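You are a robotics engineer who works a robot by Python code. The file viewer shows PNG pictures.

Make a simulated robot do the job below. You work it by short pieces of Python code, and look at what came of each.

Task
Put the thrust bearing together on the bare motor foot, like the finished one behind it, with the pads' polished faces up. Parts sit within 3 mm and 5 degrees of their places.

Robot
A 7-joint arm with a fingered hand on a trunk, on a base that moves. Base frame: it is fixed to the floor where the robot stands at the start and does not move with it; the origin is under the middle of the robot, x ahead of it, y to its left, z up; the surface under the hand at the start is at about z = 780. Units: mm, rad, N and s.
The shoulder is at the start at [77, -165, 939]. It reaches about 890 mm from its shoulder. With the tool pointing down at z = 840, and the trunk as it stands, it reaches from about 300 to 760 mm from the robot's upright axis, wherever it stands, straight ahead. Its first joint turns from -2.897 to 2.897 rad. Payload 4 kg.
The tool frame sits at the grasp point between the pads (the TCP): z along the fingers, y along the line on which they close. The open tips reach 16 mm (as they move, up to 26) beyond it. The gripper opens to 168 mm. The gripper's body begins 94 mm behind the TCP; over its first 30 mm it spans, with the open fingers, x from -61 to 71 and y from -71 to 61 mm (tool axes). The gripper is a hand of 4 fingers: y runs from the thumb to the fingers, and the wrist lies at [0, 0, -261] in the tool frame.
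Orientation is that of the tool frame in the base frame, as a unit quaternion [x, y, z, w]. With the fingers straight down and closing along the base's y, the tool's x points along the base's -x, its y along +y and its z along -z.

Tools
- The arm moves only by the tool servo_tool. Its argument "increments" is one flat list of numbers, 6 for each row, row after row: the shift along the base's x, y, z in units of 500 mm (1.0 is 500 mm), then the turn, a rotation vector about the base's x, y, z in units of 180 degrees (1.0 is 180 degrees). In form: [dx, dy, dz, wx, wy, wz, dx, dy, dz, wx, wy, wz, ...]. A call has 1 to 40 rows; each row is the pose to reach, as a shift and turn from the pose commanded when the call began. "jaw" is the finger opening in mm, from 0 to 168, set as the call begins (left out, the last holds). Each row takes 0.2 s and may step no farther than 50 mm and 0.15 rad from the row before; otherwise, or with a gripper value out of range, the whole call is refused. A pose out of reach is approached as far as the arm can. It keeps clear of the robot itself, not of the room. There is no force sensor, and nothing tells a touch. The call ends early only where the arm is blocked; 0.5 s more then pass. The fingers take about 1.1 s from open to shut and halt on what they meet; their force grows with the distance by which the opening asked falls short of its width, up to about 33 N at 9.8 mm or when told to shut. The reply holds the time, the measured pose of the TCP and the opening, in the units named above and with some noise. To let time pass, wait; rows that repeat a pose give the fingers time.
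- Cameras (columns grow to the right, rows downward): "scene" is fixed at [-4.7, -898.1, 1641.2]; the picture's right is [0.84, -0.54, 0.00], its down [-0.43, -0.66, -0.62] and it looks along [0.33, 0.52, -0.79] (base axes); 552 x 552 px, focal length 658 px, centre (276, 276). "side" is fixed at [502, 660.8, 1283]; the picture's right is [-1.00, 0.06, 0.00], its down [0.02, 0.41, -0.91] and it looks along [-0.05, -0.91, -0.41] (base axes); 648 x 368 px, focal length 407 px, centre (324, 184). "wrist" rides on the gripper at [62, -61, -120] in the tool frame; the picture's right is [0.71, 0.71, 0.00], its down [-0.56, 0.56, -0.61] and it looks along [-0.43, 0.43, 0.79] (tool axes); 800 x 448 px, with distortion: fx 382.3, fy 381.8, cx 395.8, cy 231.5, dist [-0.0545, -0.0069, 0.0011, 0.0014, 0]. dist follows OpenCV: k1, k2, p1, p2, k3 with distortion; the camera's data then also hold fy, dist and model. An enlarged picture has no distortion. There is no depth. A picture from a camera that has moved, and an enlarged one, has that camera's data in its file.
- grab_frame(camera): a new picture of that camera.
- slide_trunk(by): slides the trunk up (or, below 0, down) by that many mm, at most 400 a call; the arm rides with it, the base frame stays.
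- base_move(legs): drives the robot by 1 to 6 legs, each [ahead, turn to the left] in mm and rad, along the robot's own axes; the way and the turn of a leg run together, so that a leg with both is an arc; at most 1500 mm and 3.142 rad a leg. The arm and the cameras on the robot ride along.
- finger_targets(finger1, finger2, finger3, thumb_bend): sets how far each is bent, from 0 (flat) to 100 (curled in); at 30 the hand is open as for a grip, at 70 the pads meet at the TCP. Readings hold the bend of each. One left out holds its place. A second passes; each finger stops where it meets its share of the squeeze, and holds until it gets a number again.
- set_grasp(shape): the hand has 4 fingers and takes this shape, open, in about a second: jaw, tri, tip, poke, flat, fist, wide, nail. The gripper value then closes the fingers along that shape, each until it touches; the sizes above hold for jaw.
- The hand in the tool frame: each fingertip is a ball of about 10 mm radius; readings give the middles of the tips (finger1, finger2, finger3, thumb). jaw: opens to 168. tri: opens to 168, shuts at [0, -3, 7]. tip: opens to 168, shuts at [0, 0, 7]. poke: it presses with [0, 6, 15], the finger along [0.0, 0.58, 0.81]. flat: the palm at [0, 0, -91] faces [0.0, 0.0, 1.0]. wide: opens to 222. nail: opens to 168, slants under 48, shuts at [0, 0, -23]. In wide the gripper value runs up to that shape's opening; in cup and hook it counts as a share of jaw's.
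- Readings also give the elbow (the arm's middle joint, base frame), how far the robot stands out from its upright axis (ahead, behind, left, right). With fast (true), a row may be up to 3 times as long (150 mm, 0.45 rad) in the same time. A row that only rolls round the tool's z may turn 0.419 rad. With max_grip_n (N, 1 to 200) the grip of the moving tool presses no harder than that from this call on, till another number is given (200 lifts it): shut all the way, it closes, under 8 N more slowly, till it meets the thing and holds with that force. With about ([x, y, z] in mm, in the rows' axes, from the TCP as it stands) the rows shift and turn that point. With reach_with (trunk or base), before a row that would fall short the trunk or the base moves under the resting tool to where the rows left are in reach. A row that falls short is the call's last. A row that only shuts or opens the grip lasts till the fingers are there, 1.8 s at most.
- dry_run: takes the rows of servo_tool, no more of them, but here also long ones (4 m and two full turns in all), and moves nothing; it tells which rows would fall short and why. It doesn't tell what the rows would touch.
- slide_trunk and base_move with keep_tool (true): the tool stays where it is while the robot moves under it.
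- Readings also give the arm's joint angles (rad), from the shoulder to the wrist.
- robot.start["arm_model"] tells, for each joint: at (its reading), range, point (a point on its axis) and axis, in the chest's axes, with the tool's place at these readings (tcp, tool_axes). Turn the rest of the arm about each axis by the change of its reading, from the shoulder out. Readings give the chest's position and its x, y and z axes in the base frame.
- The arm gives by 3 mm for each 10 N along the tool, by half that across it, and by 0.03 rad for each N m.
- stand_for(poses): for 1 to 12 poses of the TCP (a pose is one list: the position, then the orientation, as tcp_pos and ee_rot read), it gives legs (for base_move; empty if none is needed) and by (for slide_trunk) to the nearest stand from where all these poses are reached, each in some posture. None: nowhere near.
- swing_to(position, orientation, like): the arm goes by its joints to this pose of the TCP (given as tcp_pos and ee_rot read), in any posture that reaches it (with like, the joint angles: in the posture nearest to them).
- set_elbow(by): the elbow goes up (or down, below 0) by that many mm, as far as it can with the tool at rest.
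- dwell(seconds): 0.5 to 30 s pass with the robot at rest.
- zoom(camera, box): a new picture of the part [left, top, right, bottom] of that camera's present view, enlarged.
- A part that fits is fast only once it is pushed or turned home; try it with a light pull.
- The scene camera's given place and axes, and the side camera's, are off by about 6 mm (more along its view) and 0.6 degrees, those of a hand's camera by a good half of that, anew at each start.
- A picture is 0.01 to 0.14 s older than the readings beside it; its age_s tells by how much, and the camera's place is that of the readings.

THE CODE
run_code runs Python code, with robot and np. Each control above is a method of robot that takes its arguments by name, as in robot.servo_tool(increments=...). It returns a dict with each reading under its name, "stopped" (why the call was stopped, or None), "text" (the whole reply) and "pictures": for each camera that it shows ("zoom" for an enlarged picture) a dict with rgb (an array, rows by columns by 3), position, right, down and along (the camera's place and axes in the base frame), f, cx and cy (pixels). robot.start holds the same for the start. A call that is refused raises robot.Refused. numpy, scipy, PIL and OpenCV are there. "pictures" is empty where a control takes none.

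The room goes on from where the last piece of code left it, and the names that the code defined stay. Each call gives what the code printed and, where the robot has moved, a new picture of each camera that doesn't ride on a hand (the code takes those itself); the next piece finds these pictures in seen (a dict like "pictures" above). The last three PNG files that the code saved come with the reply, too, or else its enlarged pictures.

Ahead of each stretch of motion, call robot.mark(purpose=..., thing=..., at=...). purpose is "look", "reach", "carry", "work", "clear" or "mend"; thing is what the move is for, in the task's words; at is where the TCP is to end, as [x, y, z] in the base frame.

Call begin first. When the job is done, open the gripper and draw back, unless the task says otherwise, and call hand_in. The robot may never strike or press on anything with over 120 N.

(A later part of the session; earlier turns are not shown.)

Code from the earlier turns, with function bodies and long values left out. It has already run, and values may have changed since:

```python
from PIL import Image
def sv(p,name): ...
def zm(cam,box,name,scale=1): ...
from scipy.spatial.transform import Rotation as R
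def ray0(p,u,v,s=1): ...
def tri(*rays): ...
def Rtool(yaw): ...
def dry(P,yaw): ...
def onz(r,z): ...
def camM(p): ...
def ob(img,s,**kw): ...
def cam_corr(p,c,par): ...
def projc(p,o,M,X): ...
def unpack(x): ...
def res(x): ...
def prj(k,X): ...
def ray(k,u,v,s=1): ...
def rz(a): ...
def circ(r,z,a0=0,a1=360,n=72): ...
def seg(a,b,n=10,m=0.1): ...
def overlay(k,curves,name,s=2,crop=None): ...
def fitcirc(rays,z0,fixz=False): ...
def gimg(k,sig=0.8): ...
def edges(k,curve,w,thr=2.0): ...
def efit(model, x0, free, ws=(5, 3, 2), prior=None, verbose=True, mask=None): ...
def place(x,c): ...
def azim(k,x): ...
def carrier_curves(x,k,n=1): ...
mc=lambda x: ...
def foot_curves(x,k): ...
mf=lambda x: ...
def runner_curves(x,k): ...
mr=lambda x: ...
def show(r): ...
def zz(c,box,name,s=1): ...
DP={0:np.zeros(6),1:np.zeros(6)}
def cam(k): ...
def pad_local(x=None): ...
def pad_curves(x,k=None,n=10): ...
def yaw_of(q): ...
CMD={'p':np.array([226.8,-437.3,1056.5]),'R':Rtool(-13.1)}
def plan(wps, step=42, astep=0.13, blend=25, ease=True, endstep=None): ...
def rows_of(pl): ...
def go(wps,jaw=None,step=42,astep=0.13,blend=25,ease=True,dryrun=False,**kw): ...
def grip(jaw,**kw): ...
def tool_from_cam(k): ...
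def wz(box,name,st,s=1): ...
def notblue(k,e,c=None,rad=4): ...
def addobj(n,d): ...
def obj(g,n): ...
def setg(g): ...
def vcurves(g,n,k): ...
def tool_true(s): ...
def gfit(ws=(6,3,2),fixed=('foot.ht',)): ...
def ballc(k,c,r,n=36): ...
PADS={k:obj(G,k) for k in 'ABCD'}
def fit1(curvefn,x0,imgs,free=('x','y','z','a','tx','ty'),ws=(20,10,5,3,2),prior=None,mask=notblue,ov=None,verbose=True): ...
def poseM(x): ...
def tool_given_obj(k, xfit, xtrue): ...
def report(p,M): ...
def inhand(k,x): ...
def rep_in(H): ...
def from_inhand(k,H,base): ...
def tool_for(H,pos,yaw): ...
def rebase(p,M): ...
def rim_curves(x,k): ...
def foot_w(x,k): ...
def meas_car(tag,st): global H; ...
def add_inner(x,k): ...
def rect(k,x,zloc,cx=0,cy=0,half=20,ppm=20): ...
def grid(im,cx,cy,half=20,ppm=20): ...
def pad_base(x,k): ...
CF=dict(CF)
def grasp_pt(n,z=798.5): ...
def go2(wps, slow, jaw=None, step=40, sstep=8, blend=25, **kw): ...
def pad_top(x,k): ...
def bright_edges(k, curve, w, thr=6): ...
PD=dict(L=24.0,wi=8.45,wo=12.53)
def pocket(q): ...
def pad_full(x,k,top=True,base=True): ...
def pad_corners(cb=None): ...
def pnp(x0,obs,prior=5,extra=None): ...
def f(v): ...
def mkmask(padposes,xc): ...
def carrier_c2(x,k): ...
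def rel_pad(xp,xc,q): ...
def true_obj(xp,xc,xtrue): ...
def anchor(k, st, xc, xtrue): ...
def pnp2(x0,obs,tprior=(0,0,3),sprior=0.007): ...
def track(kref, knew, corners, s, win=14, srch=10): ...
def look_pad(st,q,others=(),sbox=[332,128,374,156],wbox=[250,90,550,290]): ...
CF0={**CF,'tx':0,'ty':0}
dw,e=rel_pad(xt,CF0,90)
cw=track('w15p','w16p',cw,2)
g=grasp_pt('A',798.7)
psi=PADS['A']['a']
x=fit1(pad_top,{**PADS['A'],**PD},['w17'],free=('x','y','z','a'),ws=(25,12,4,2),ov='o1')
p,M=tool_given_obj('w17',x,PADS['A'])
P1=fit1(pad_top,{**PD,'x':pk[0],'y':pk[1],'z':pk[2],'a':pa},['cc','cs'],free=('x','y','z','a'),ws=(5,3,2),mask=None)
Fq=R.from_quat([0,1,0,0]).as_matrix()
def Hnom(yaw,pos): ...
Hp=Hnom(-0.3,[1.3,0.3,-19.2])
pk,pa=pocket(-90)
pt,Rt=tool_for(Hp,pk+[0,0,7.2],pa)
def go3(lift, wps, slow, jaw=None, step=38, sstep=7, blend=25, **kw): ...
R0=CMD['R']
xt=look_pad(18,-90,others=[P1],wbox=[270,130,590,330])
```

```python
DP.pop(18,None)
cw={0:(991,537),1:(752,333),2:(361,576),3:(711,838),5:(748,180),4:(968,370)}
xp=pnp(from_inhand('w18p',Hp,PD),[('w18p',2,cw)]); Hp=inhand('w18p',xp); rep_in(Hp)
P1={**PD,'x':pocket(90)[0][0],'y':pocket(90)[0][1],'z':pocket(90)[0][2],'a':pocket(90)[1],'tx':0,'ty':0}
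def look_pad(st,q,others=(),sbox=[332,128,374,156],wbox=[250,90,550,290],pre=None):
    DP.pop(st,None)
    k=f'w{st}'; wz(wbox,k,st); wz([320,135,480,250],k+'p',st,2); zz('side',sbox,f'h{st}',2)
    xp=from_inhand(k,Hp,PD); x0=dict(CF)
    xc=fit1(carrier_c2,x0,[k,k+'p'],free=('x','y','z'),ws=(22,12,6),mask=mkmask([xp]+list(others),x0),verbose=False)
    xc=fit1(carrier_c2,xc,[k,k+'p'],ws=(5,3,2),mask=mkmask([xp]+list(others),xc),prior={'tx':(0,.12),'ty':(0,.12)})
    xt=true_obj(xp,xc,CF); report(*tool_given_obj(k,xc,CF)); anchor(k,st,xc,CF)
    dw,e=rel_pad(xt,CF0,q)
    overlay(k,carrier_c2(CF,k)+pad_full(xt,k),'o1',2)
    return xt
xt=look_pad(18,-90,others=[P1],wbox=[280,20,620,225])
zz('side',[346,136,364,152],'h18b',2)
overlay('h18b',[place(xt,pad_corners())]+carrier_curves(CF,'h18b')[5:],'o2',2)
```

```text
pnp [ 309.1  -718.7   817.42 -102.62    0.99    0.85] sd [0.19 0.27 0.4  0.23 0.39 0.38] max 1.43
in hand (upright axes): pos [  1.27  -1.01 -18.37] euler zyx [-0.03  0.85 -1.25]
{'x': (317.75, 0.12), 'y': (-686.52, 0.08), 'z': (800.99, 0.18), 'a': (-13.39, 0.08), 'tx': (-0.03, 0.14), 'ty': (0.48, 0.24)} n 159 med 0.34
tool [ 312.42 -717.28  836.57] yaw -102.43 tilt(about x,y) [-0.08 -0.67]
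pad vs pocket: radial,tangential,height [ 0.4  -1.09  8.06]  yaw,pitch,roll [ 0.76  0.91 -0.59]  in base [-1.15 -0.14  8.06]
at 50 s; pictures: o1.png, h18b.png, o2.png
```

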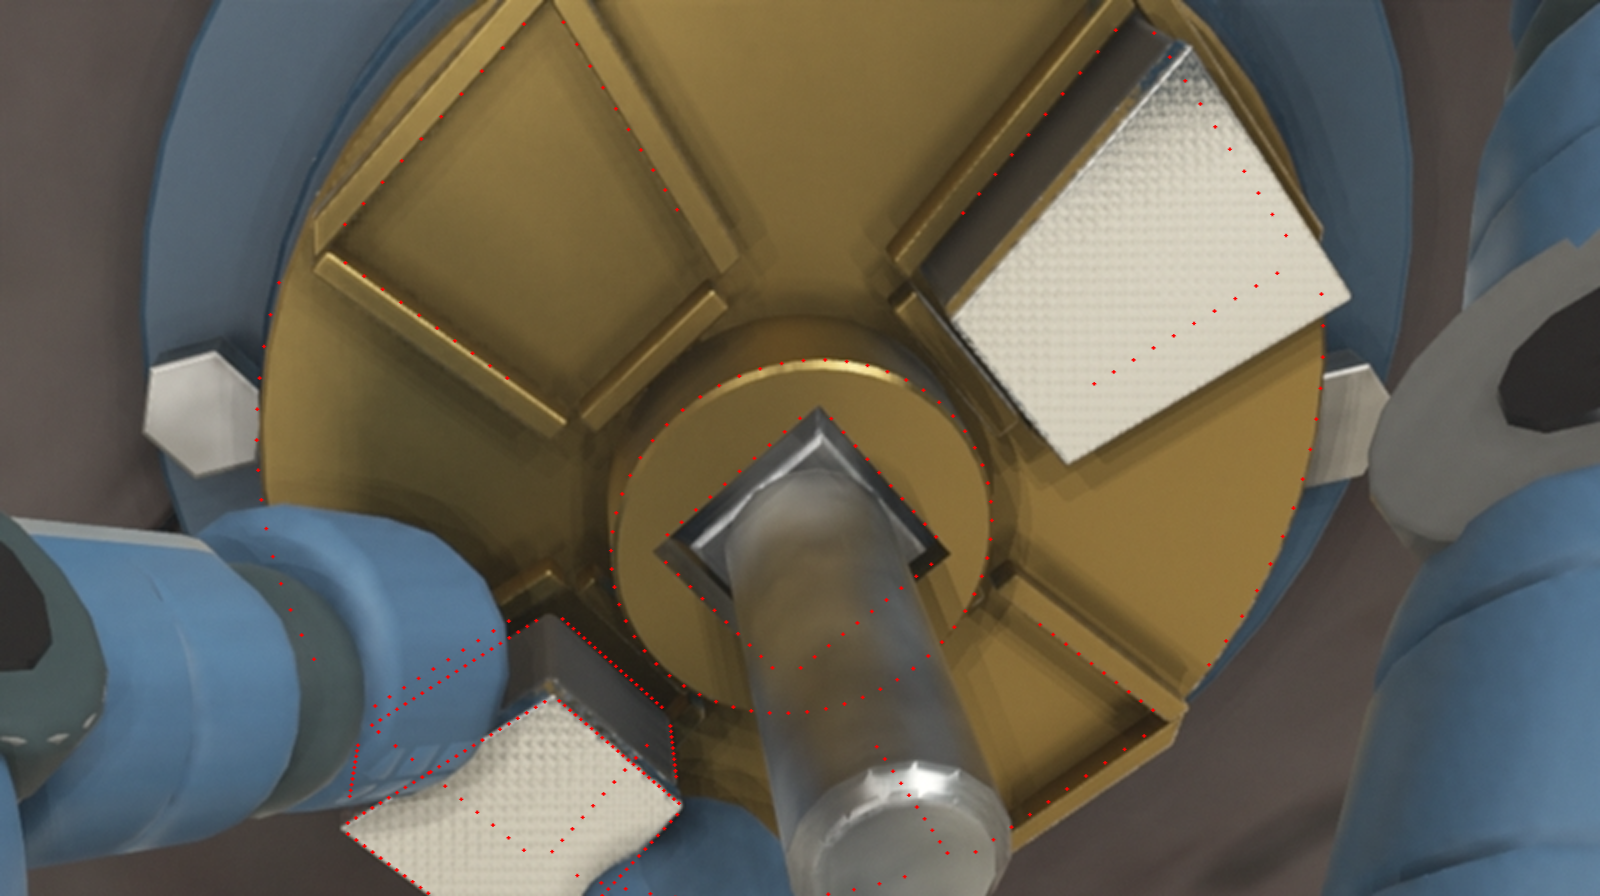

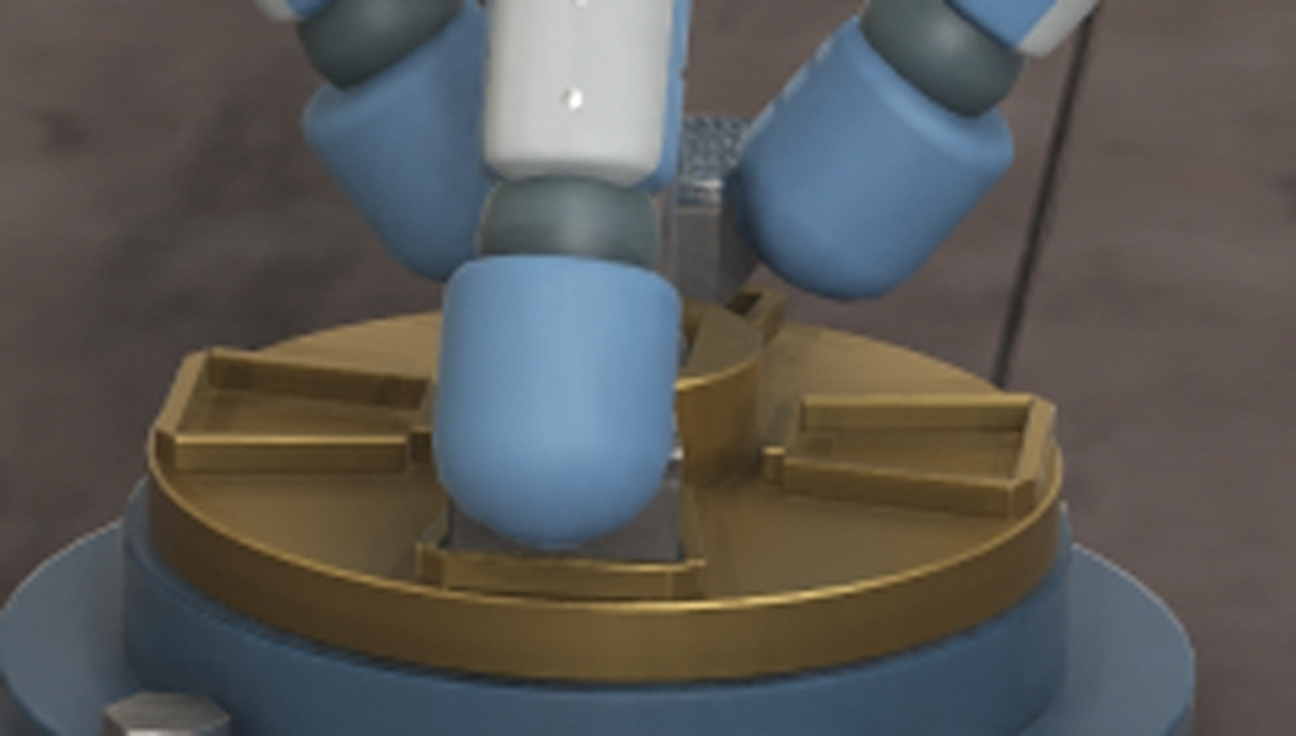

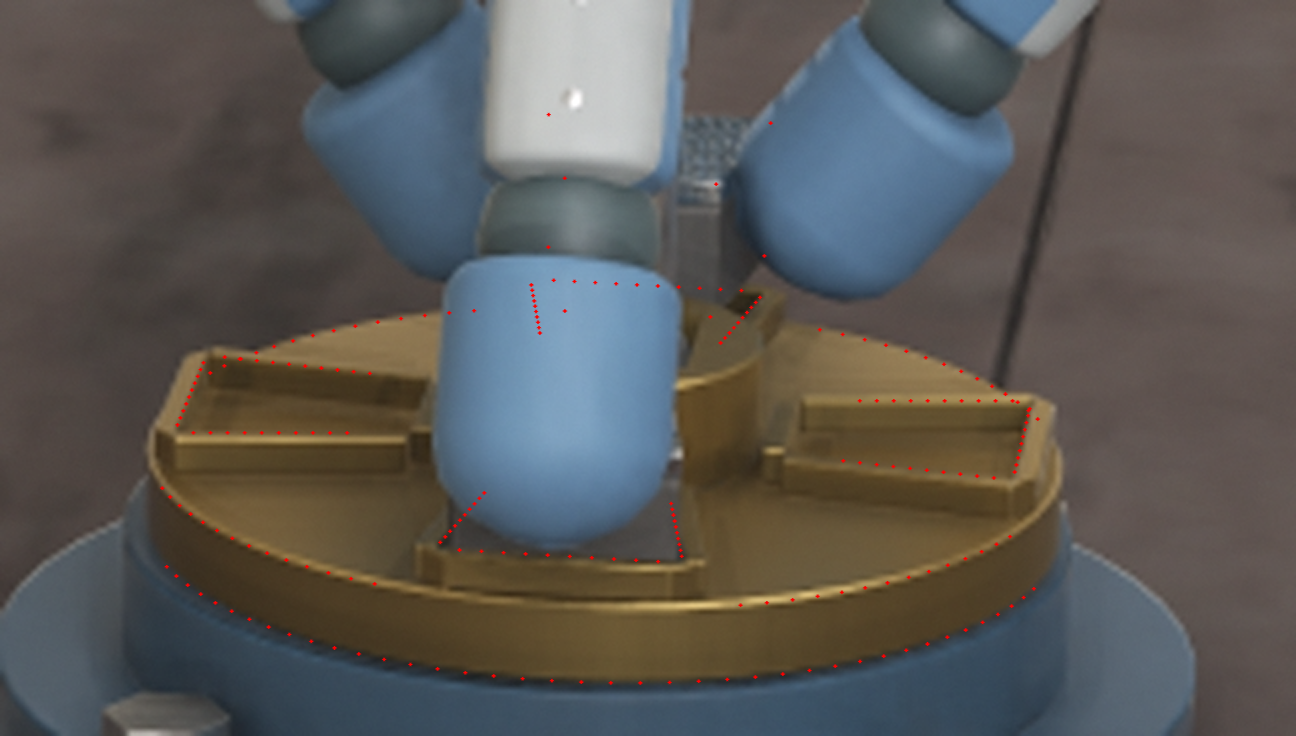

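```python
xt=pnp2(xt,[('w18p',2,cw),('h18b',2,{1:(723,179)})]); dw,e=rel_pad(xt,CF0,-90)
dR=R.from_rotvec(np.radians([-xt['tx']*0.5,-xt['ty']*0.5,-e[0]]))
def shift_obj(xt,d,dR):
    # command change that shifts the held part's base by d and turns it by dR about that point
    p,M=CMD['p'],CMD['R'].as_matrix(); arm=M@Hp[1]
    return p+d+arm-dR.apply(arm),dR*CMD['R']
r=go([shift_obj(xt,np.array([-dw[0],-dw[1],-(dw[2]-5.2)]),dR)],step=2,ease=False)
xt=look_pad(19,-90,others=[P1],wbox=[280,20,620,225])
print(track('w18p','w19p',cw,2))
zz('side',[346,136,364,152],'h19b',2)
```

```text
pnp [ 311.09 -717.84  819.06 -102.38    1.      0.23] scale 0.9941 sd [0.13 0.15 0.25 0.23 0.37 0.37 0.  ] res [-0.  -0.  -0.1 -0.2 -1.5 -0.6  1.5 -0.1  0.8  0.3 -1.3  0.2 -1.7 -0.7  0.3  0.1 -0.8]
pad vs pocket: radial,tangential,height [-0.01 -1.48  8.93]  yaw,pitch,roll [ 0.86  0.92 -0.45]  in base [-1.44  0.35  8.93]
{'stopped': None, 'time_s': 51.5, 'tcp_pos': [313.7, -718.2, 831.8], 'ee_rot': [0.785, 0.619, -0.003, 0.004], 'finger_gap': 18.7, 'shape': 'tip', 'bend': [26.0, 67.0, 27.0, 65.0], 'fingertips': [[97.8, 0.5, 4.8], [-0.1, 15.6, 6.7], [-97.0, -0.5, 5.5], [0.7, -19.0, 6.0]], 'joint angles': [1.26, -0.527, 0.693, 1.382, 0.014, 1.058, -0.735], 'robot x, y, heading': [-24.6, -152.4, -0.231], 'chest position': [-22.7, -155.0, 1022.1]}
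rows 3 cmd [ 313.94 -717.06  832.8 ] err [-0.24 -1.14 -1.  ] rot err deg [-0.07  0.11  0.3 ]
{'x': (317.95, 0.08), 'y': (-687.16, 0.09), 'z': (800.86, 0.19), 'a': (-13.26, 0.07), 'tx': (-0.26, 0.22), 'ty': (0.01, 0.11)} n 163 med 0.44
tool [ 313.5  -717.44  832.59] yaw -103.58 tilt(about x,y) [-0.23  0.1 ]
pad vs pocket: radial,tangential,height [ 0.39 -0.26  4.09]  yaw,pitch,roll [-0.39  0.62 -1.29]  in base [-0.34 -0.32  4.09]
{0: (np.float64(990.2), np.float64(537.2)), 1: (np.float64(751.2), np.float64(332.8)), 2: (np.float64(360.2), np.float64(575.2)), 3: (np.float64(710.2), np.float64(838.2)), 5: (np.float64(747.2), np.float64(184.8)), 4: (np.float64(967.8), np.float64(371.2))}
at 52 s; pictures: scene, side, h19.png, o1.png, h19b.png
```

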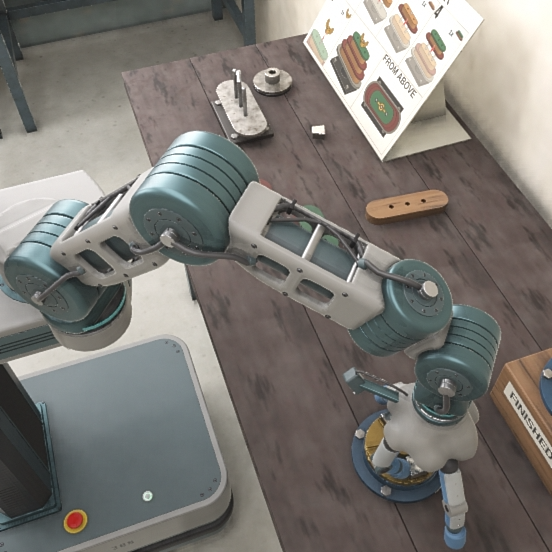

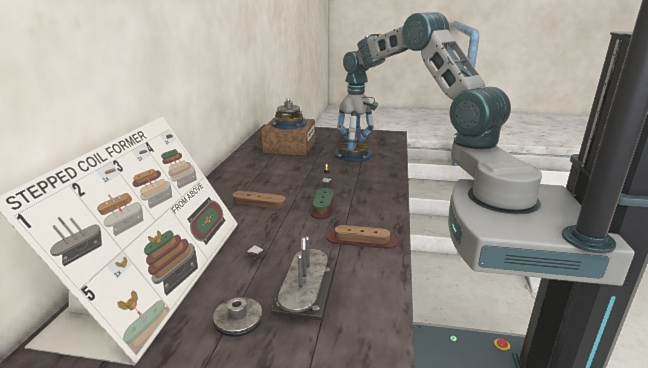

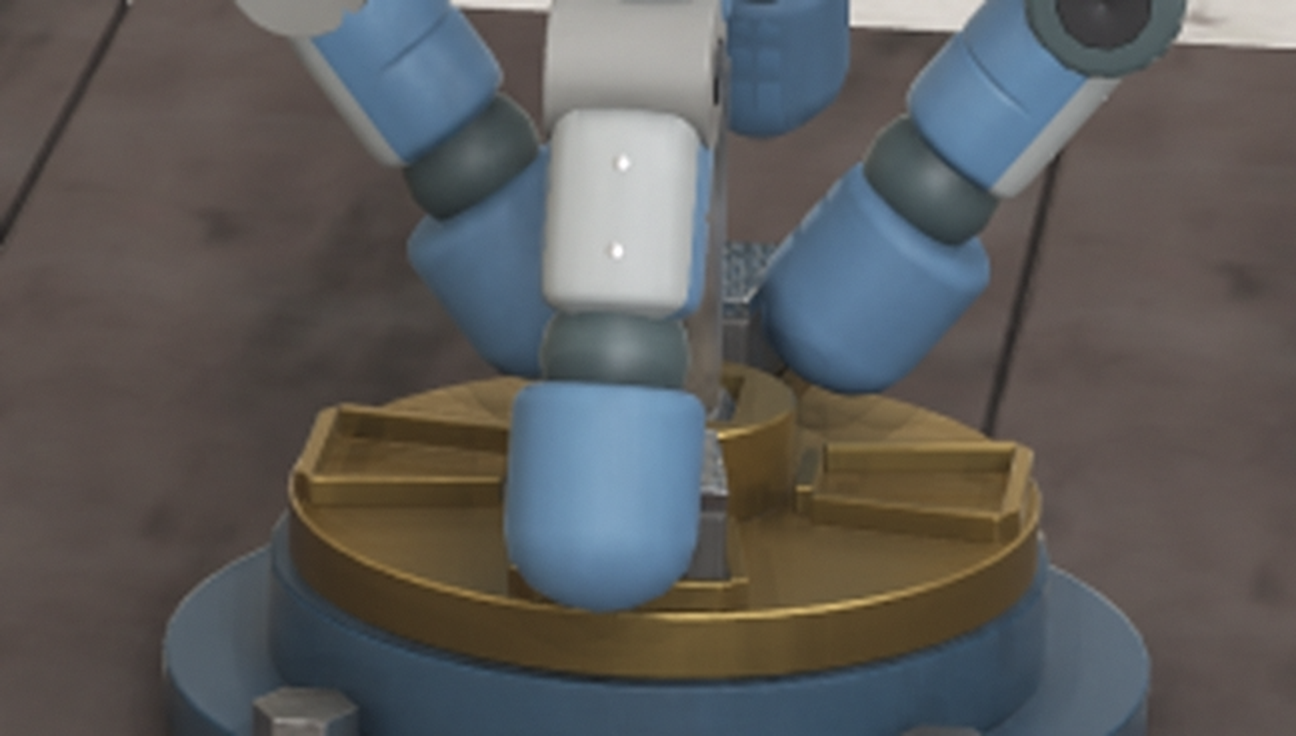

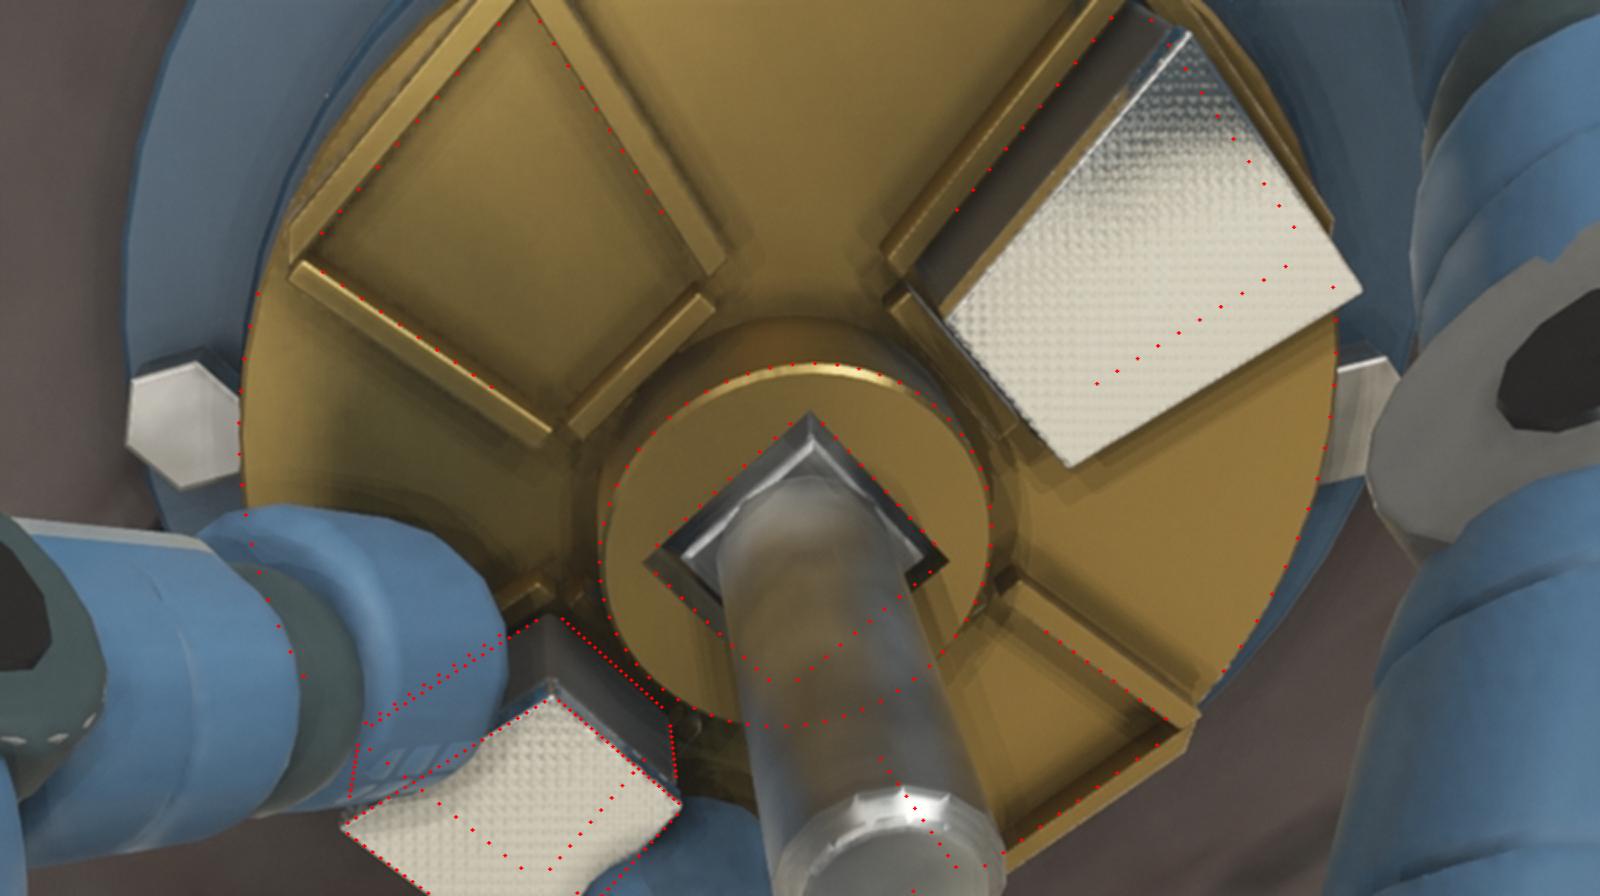

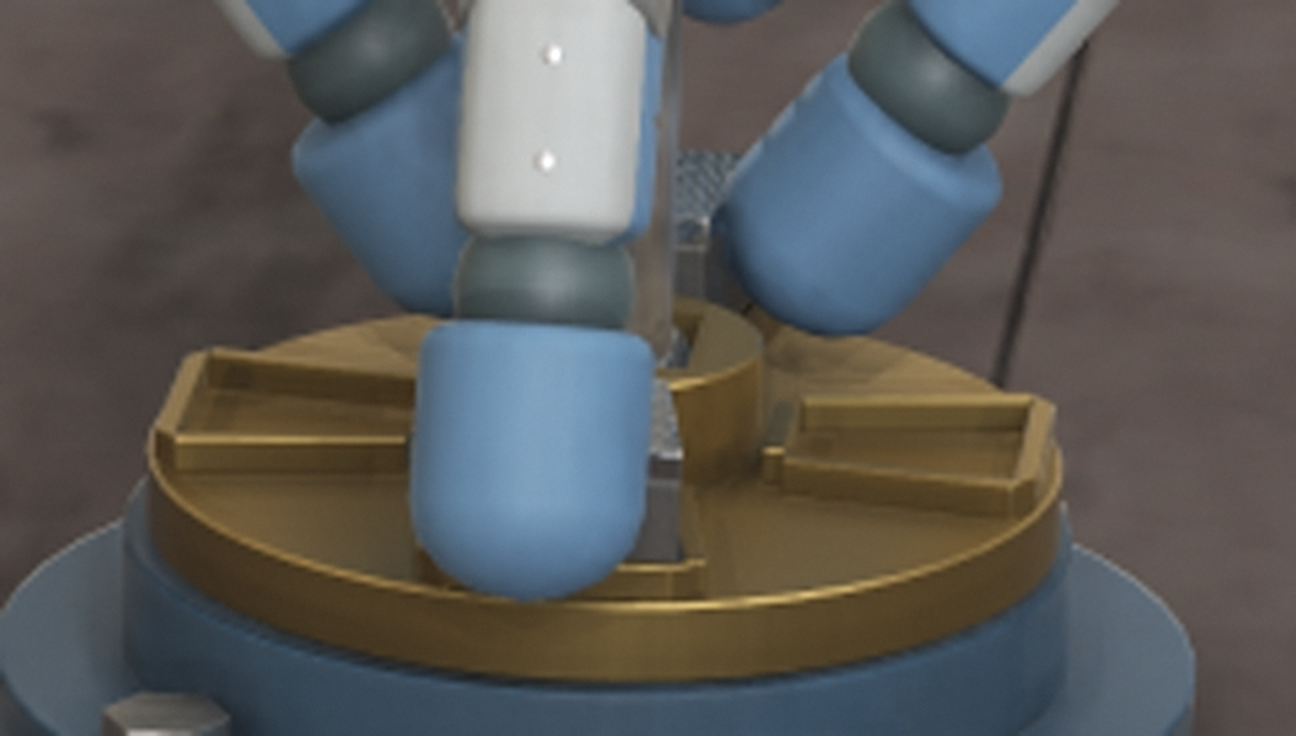

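View /workdir/runs/start0/w19p.png

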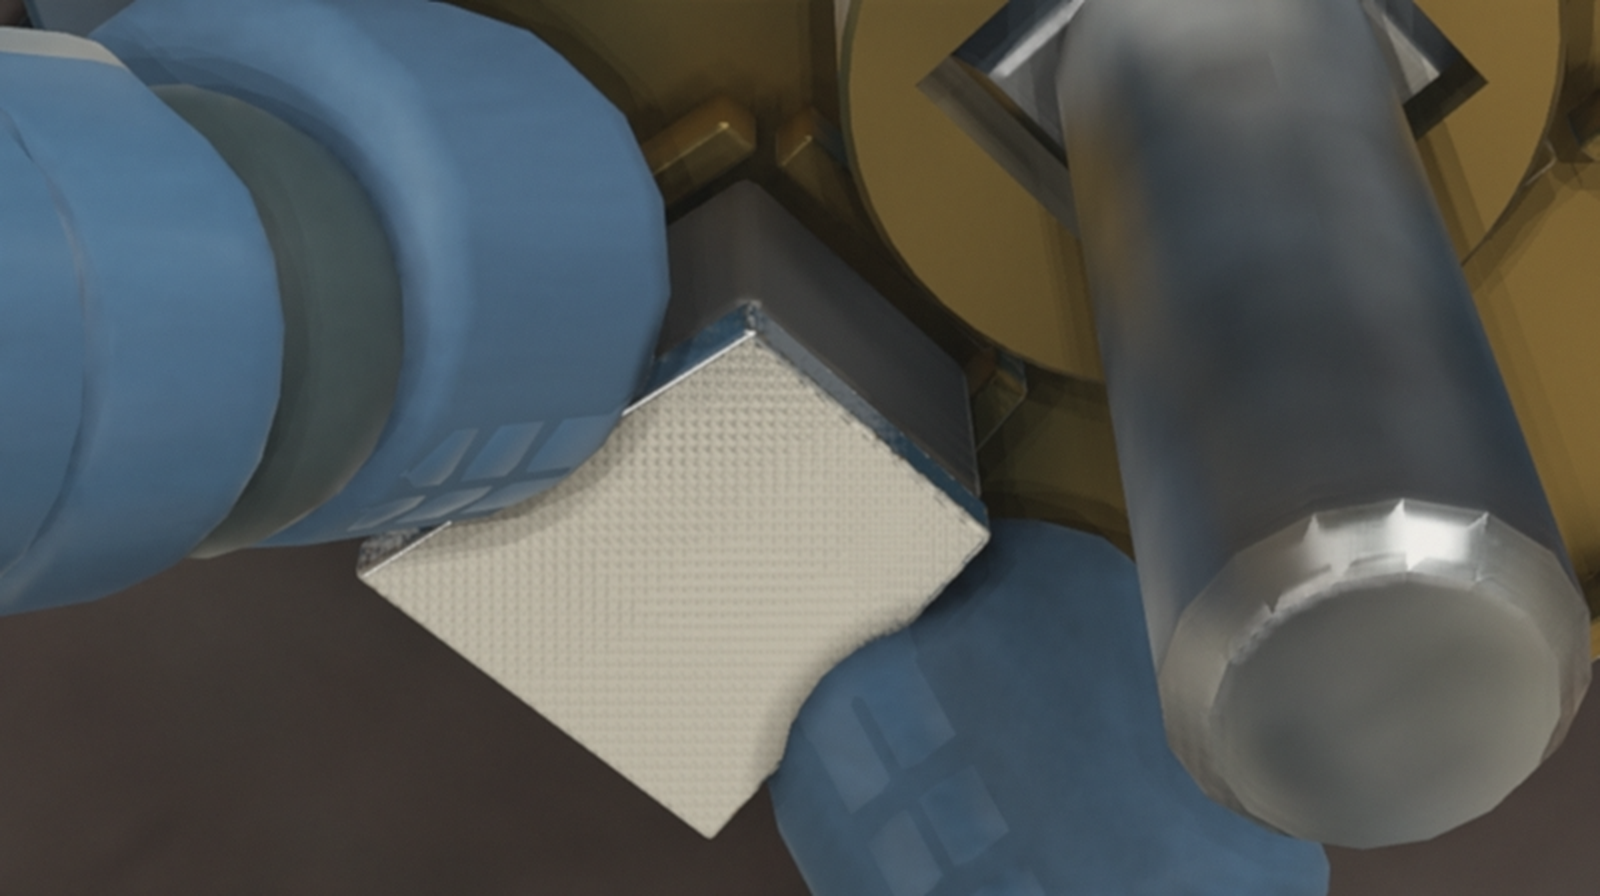

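```python
xt=pnp2(xt,[('w19p',2,cw),('h19b',2,{1:(708,216)})]); dw,e=rel_pad(xt,CF0,-90)
assert np.abs(dw[:2]).max()<0.9
r=go([(CMD['p']+[-dw[0],-dw[1],-0.6],CMD['R']),(CMD['p']+[-dw[0],-dw[1],-dw[2]+0.1],CMD['R'])],step=1.5,blend=0.2,ease=False)
xt=look_pad(20,-90,others=[P1],wbox=[280,20,620,225])
print(track('w19p','w20p',cw,2))
Image.open('w20p.png').save('o2.png')
```

```text
pnp [ 312.05 -718.24  814.71 -103.55    0.85    0.97] scale 0.9967 sd [0.13 0.16 0.26 0.23 0.37 0.37 0.  ] res [-0.1 -0.  -0.1 -0.2 -1.4 -0.6  1.5 -0.1  0.8  0.4 -1.3  0.2 -1.5 -0.7  0.3  0.3 -0.5]
pad vs pocket: radial,tangential,height [ 0.16 -0.45  4.57]  yaw,pitch,roll [-0.31  0.61 -1.14]  in base [-0.47 -0.05  4.57]
{'stopped': None, 'time_s': 52.6, 'tcp_pos': [313.6, -717.6, 828.5], 'ee_rot': [0.785, 0.619, -0.003, 0.004], 'finger_gap': 18.8, 'shape': 'tip', 'bend': [27.0, 67.0, 27.0, 65.0], 'fingertips': [[97.1, 0.2, 4.4], [-0.1, 15.6, 6.7], [-97.0, -0.5, 5.5], [-0.4, -19.1, 6.8]], 'joint angles': [1.258, -0.527, 0.7, 1.388, 0.012, 1.047, -0.733], 'robot x, y, heading': [-24.6, -152.4, -0.231], 'chest position': [-22.8, -154.9, 1022.1]}
rows 4 cmd [ 314.42 -717.01  828.33] err [-0.82 -0.59  0.17] rot err deg [-0.07  0.11  0.3 ]
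{'x': (319.43, 0.11), 'y': (-685.88, 0.08), 'z': (801.78, 0.21), 'a': (-13.48, 0.1), 'tx': (0.01, 0.12), 'ty': (0.47, 0.18)} n 149 med 0.38
tool [ 314.36 -717.15  827.42] yaw -103.3 tilt(about x,y) [-0.49 -0.43]
pad vs pocket: radial,tangential,height [-0.04  0.7  -1.08]  yaw,pitch,roll [-0.11  0.47 -0.72]  in base [ 0.69 -0.12 -1.08]
{0: (np.float64(989.8), np.float64(539.2)), 1: (np.float64(749.2), np.float64(332.2)), 2: (np.float64(358.2), np.float64(574.8)), 3: (np.float64(709.2), np.float64(840.8)), 5: (np.float64(727.2), np.float64(159.2)), 4: (np.float64(947.2), np.float64(390.8))}
at 53 s; pictures: scene, side, h20.png, o1.png, o2.png
```

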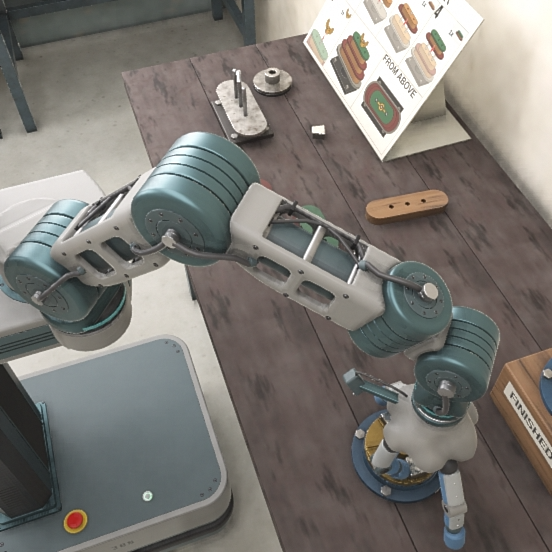

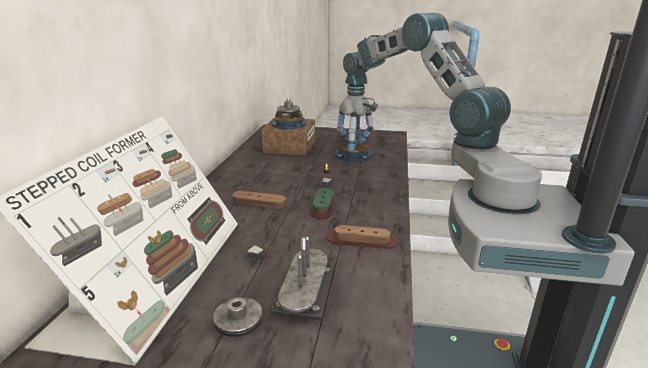

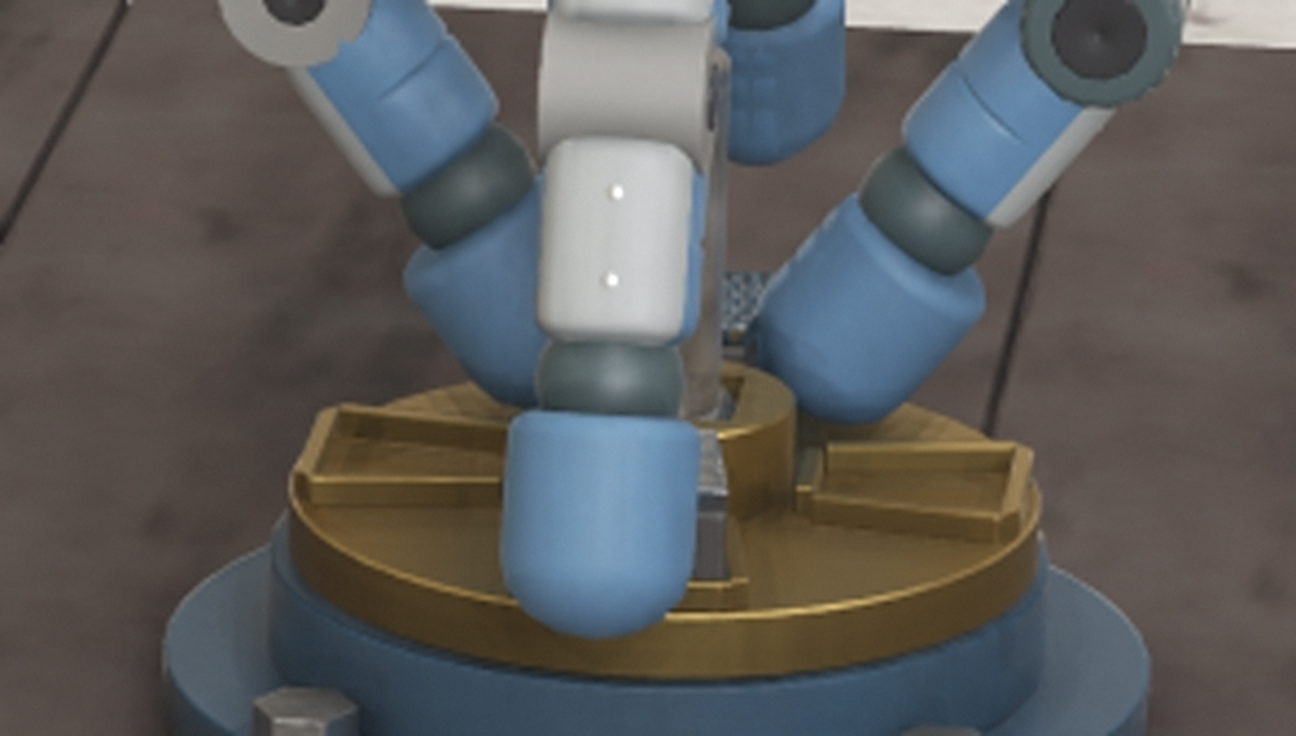

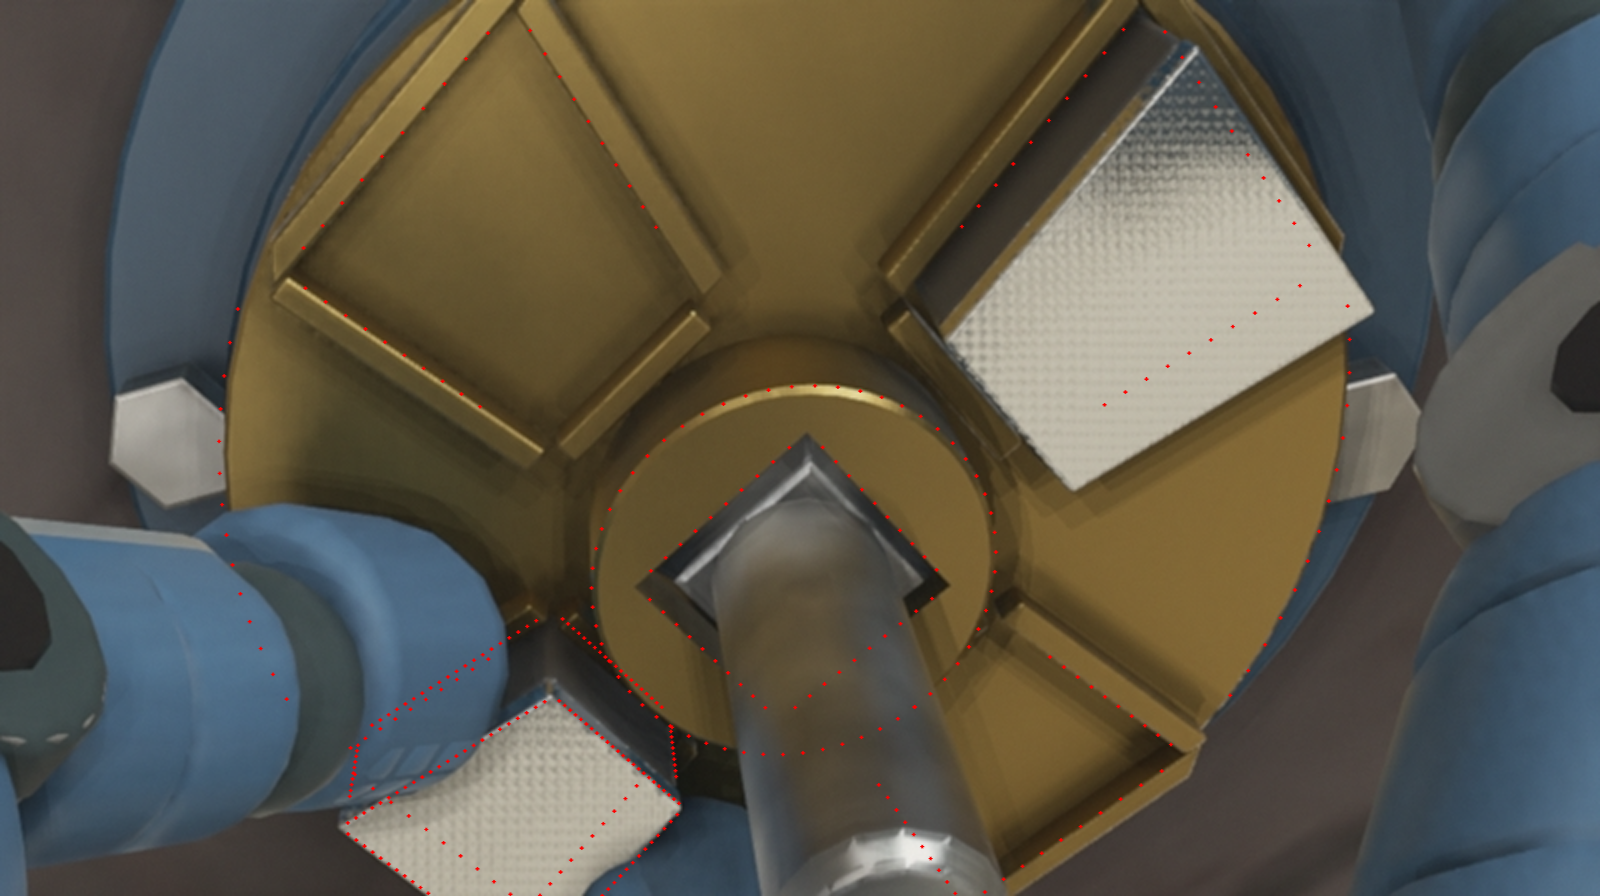

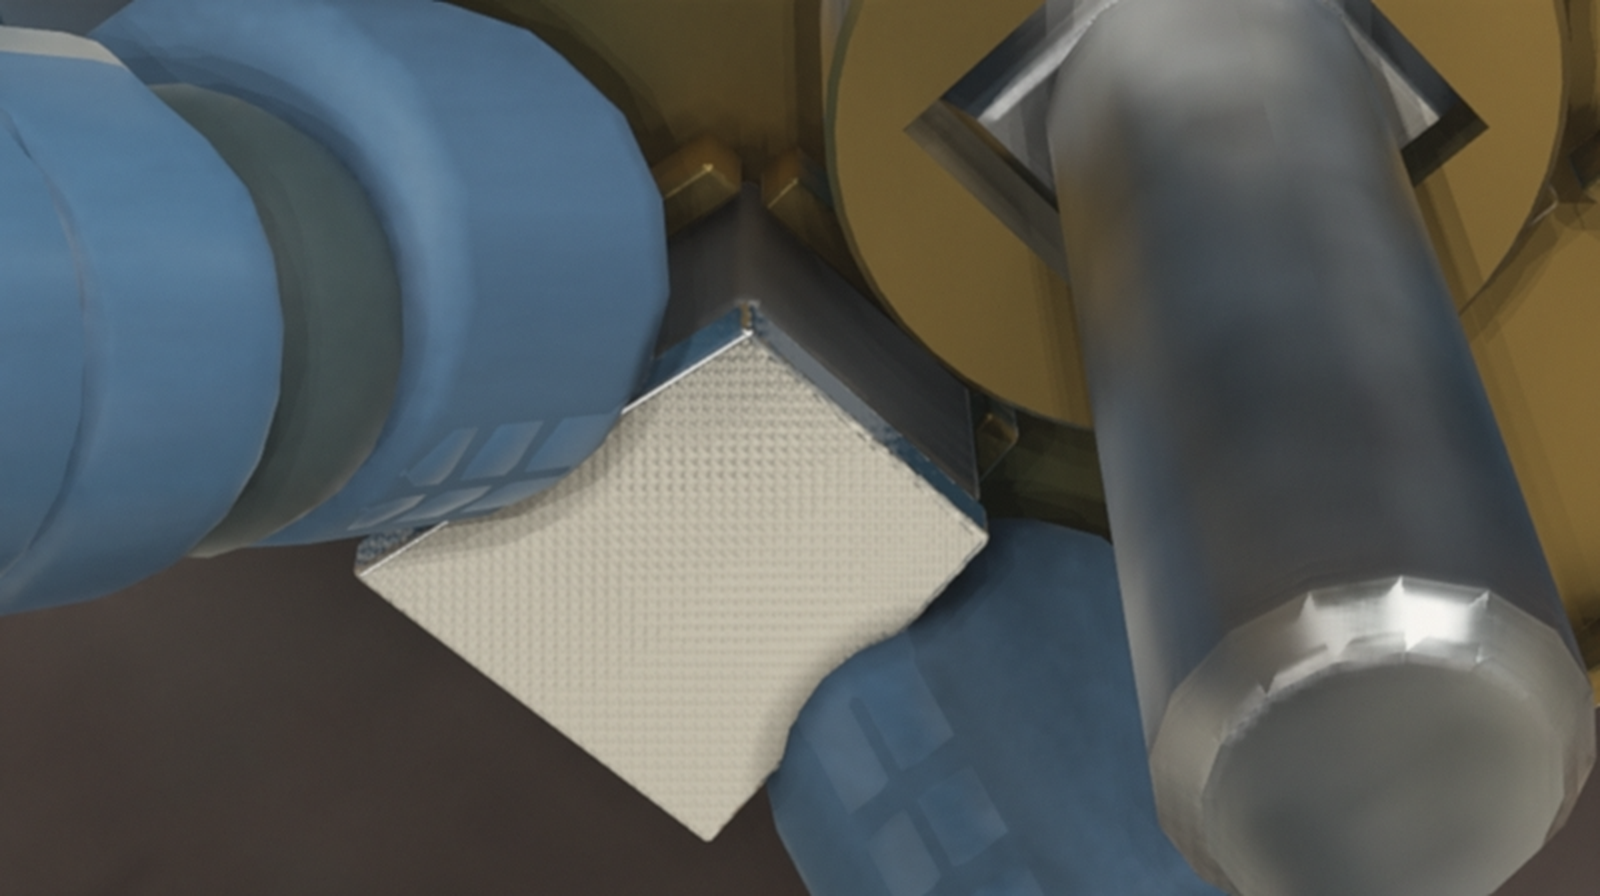

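```python
robot.mark(purpose='clear',thing='second pad',at=[314,-717,900])
r=grip(38)
g=grasp_pt('C',798.7); psi=PADS['C']['a']-5
robot.mark(purpose='reach',thing='third pad',at=list(map(float,g)))
R0=CMD['R']
r=go2([(CMD['p']+[0,0,20],R0),(CMD['p']+[0,0,74],R0),([385,-545,902],Rtool(-113)),(g+[0,0,62],Rtool(psi)),(g+[0,0,22],Rtool(psi))],g,blend=22)
wz([300,140,500,290],'w21',21,1.5)
x=fit1(pad_top,{**PADS['C'],**PD},['w21'],free=('x','y','z','a'),ws=(25,12,4,2),ov='o1')
Hp=inhand('w21',x); rep_in(Hp); p,M=tool_given_obj('w21',x,PADS['C']); report(p,M); print('want',g)
zz('scene',[365,400,445,490],'cc',1.5)
zz('side',[290,160,360,225],'h21',2)
```

```text
{'stopped': None, 'time_s': 54.5, 'tcp_pos': [313.5, -717.6, 828.2], 'ee_rot': [0.785, 0.619, -0.004, 0.003], 'finger_gap': 39.4, 'shape': 'tip', 'bend': [4.0, 61.0, 4.0, 61.0], 'fingertips': [[123.7, 0.2, -12.6], [0.3, 29.6, 6.4], [-123.2, 0.1, -12.8], [-0.2, -27.2, 5.1]], 'joint angles': [1.258, -0.527, 0.702, 1.386, 0.014, 1.047, -0.735], 'robot x, y, heading': [-24.6, -152.4, -0.23], 'chest position': [-22.8, -154.9, 1022.1]}
{'stopped': None, 'time_s': 58.2, 'tcp_pos': [432.8, -436.1, 797.4], 'ee_rot': [0.862, 0.508, -0.001, 0.002], 'finger_gap': 39.5, 'shape': 'tip', 'bend': [4.0, 61.0, 4.0, 61.0], 'fingertips': [[123.7, 0.2, -12.6], [0.3, 29.6, 6.4], [-123.2, 0.1, -12.8], [0.0, -29.7, 6.7]], 'joint angles': [0.99, -0.902, 0.414, 1.995, 0.003, 0.733, 0.188], 'robot x, y, heading': [-24.6, -152.4, -0.231], 'chest position': [-22.9, -156.8, 1022.7]}
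rows 16 cmd [ 432.24 -436.32  798.7 ] err [ 0.56  0.22 -1.3 ] rot err deg [-0.25 -0.05  0.22]
{'x': (430.73, 0.05), 'y': (-437.87, 0.15), 'z': (778.51, 0.22), 'a': (-114.32, 0.22)} n 96 med 0.24
in hand (upright axes): pos [  0.81   1.05 -18.17] euler zyx [ 4.71  0.05 -0.11]
tool [ 431.36 -435.81  797.5 ] yaw -118.9 tilt(about x,y) [-0.1  -0.07]
want [ 432.24 -436.32  798.7 ]
at 58 s; pictures: scene, side, o1.png, cc.png, h21.png
```

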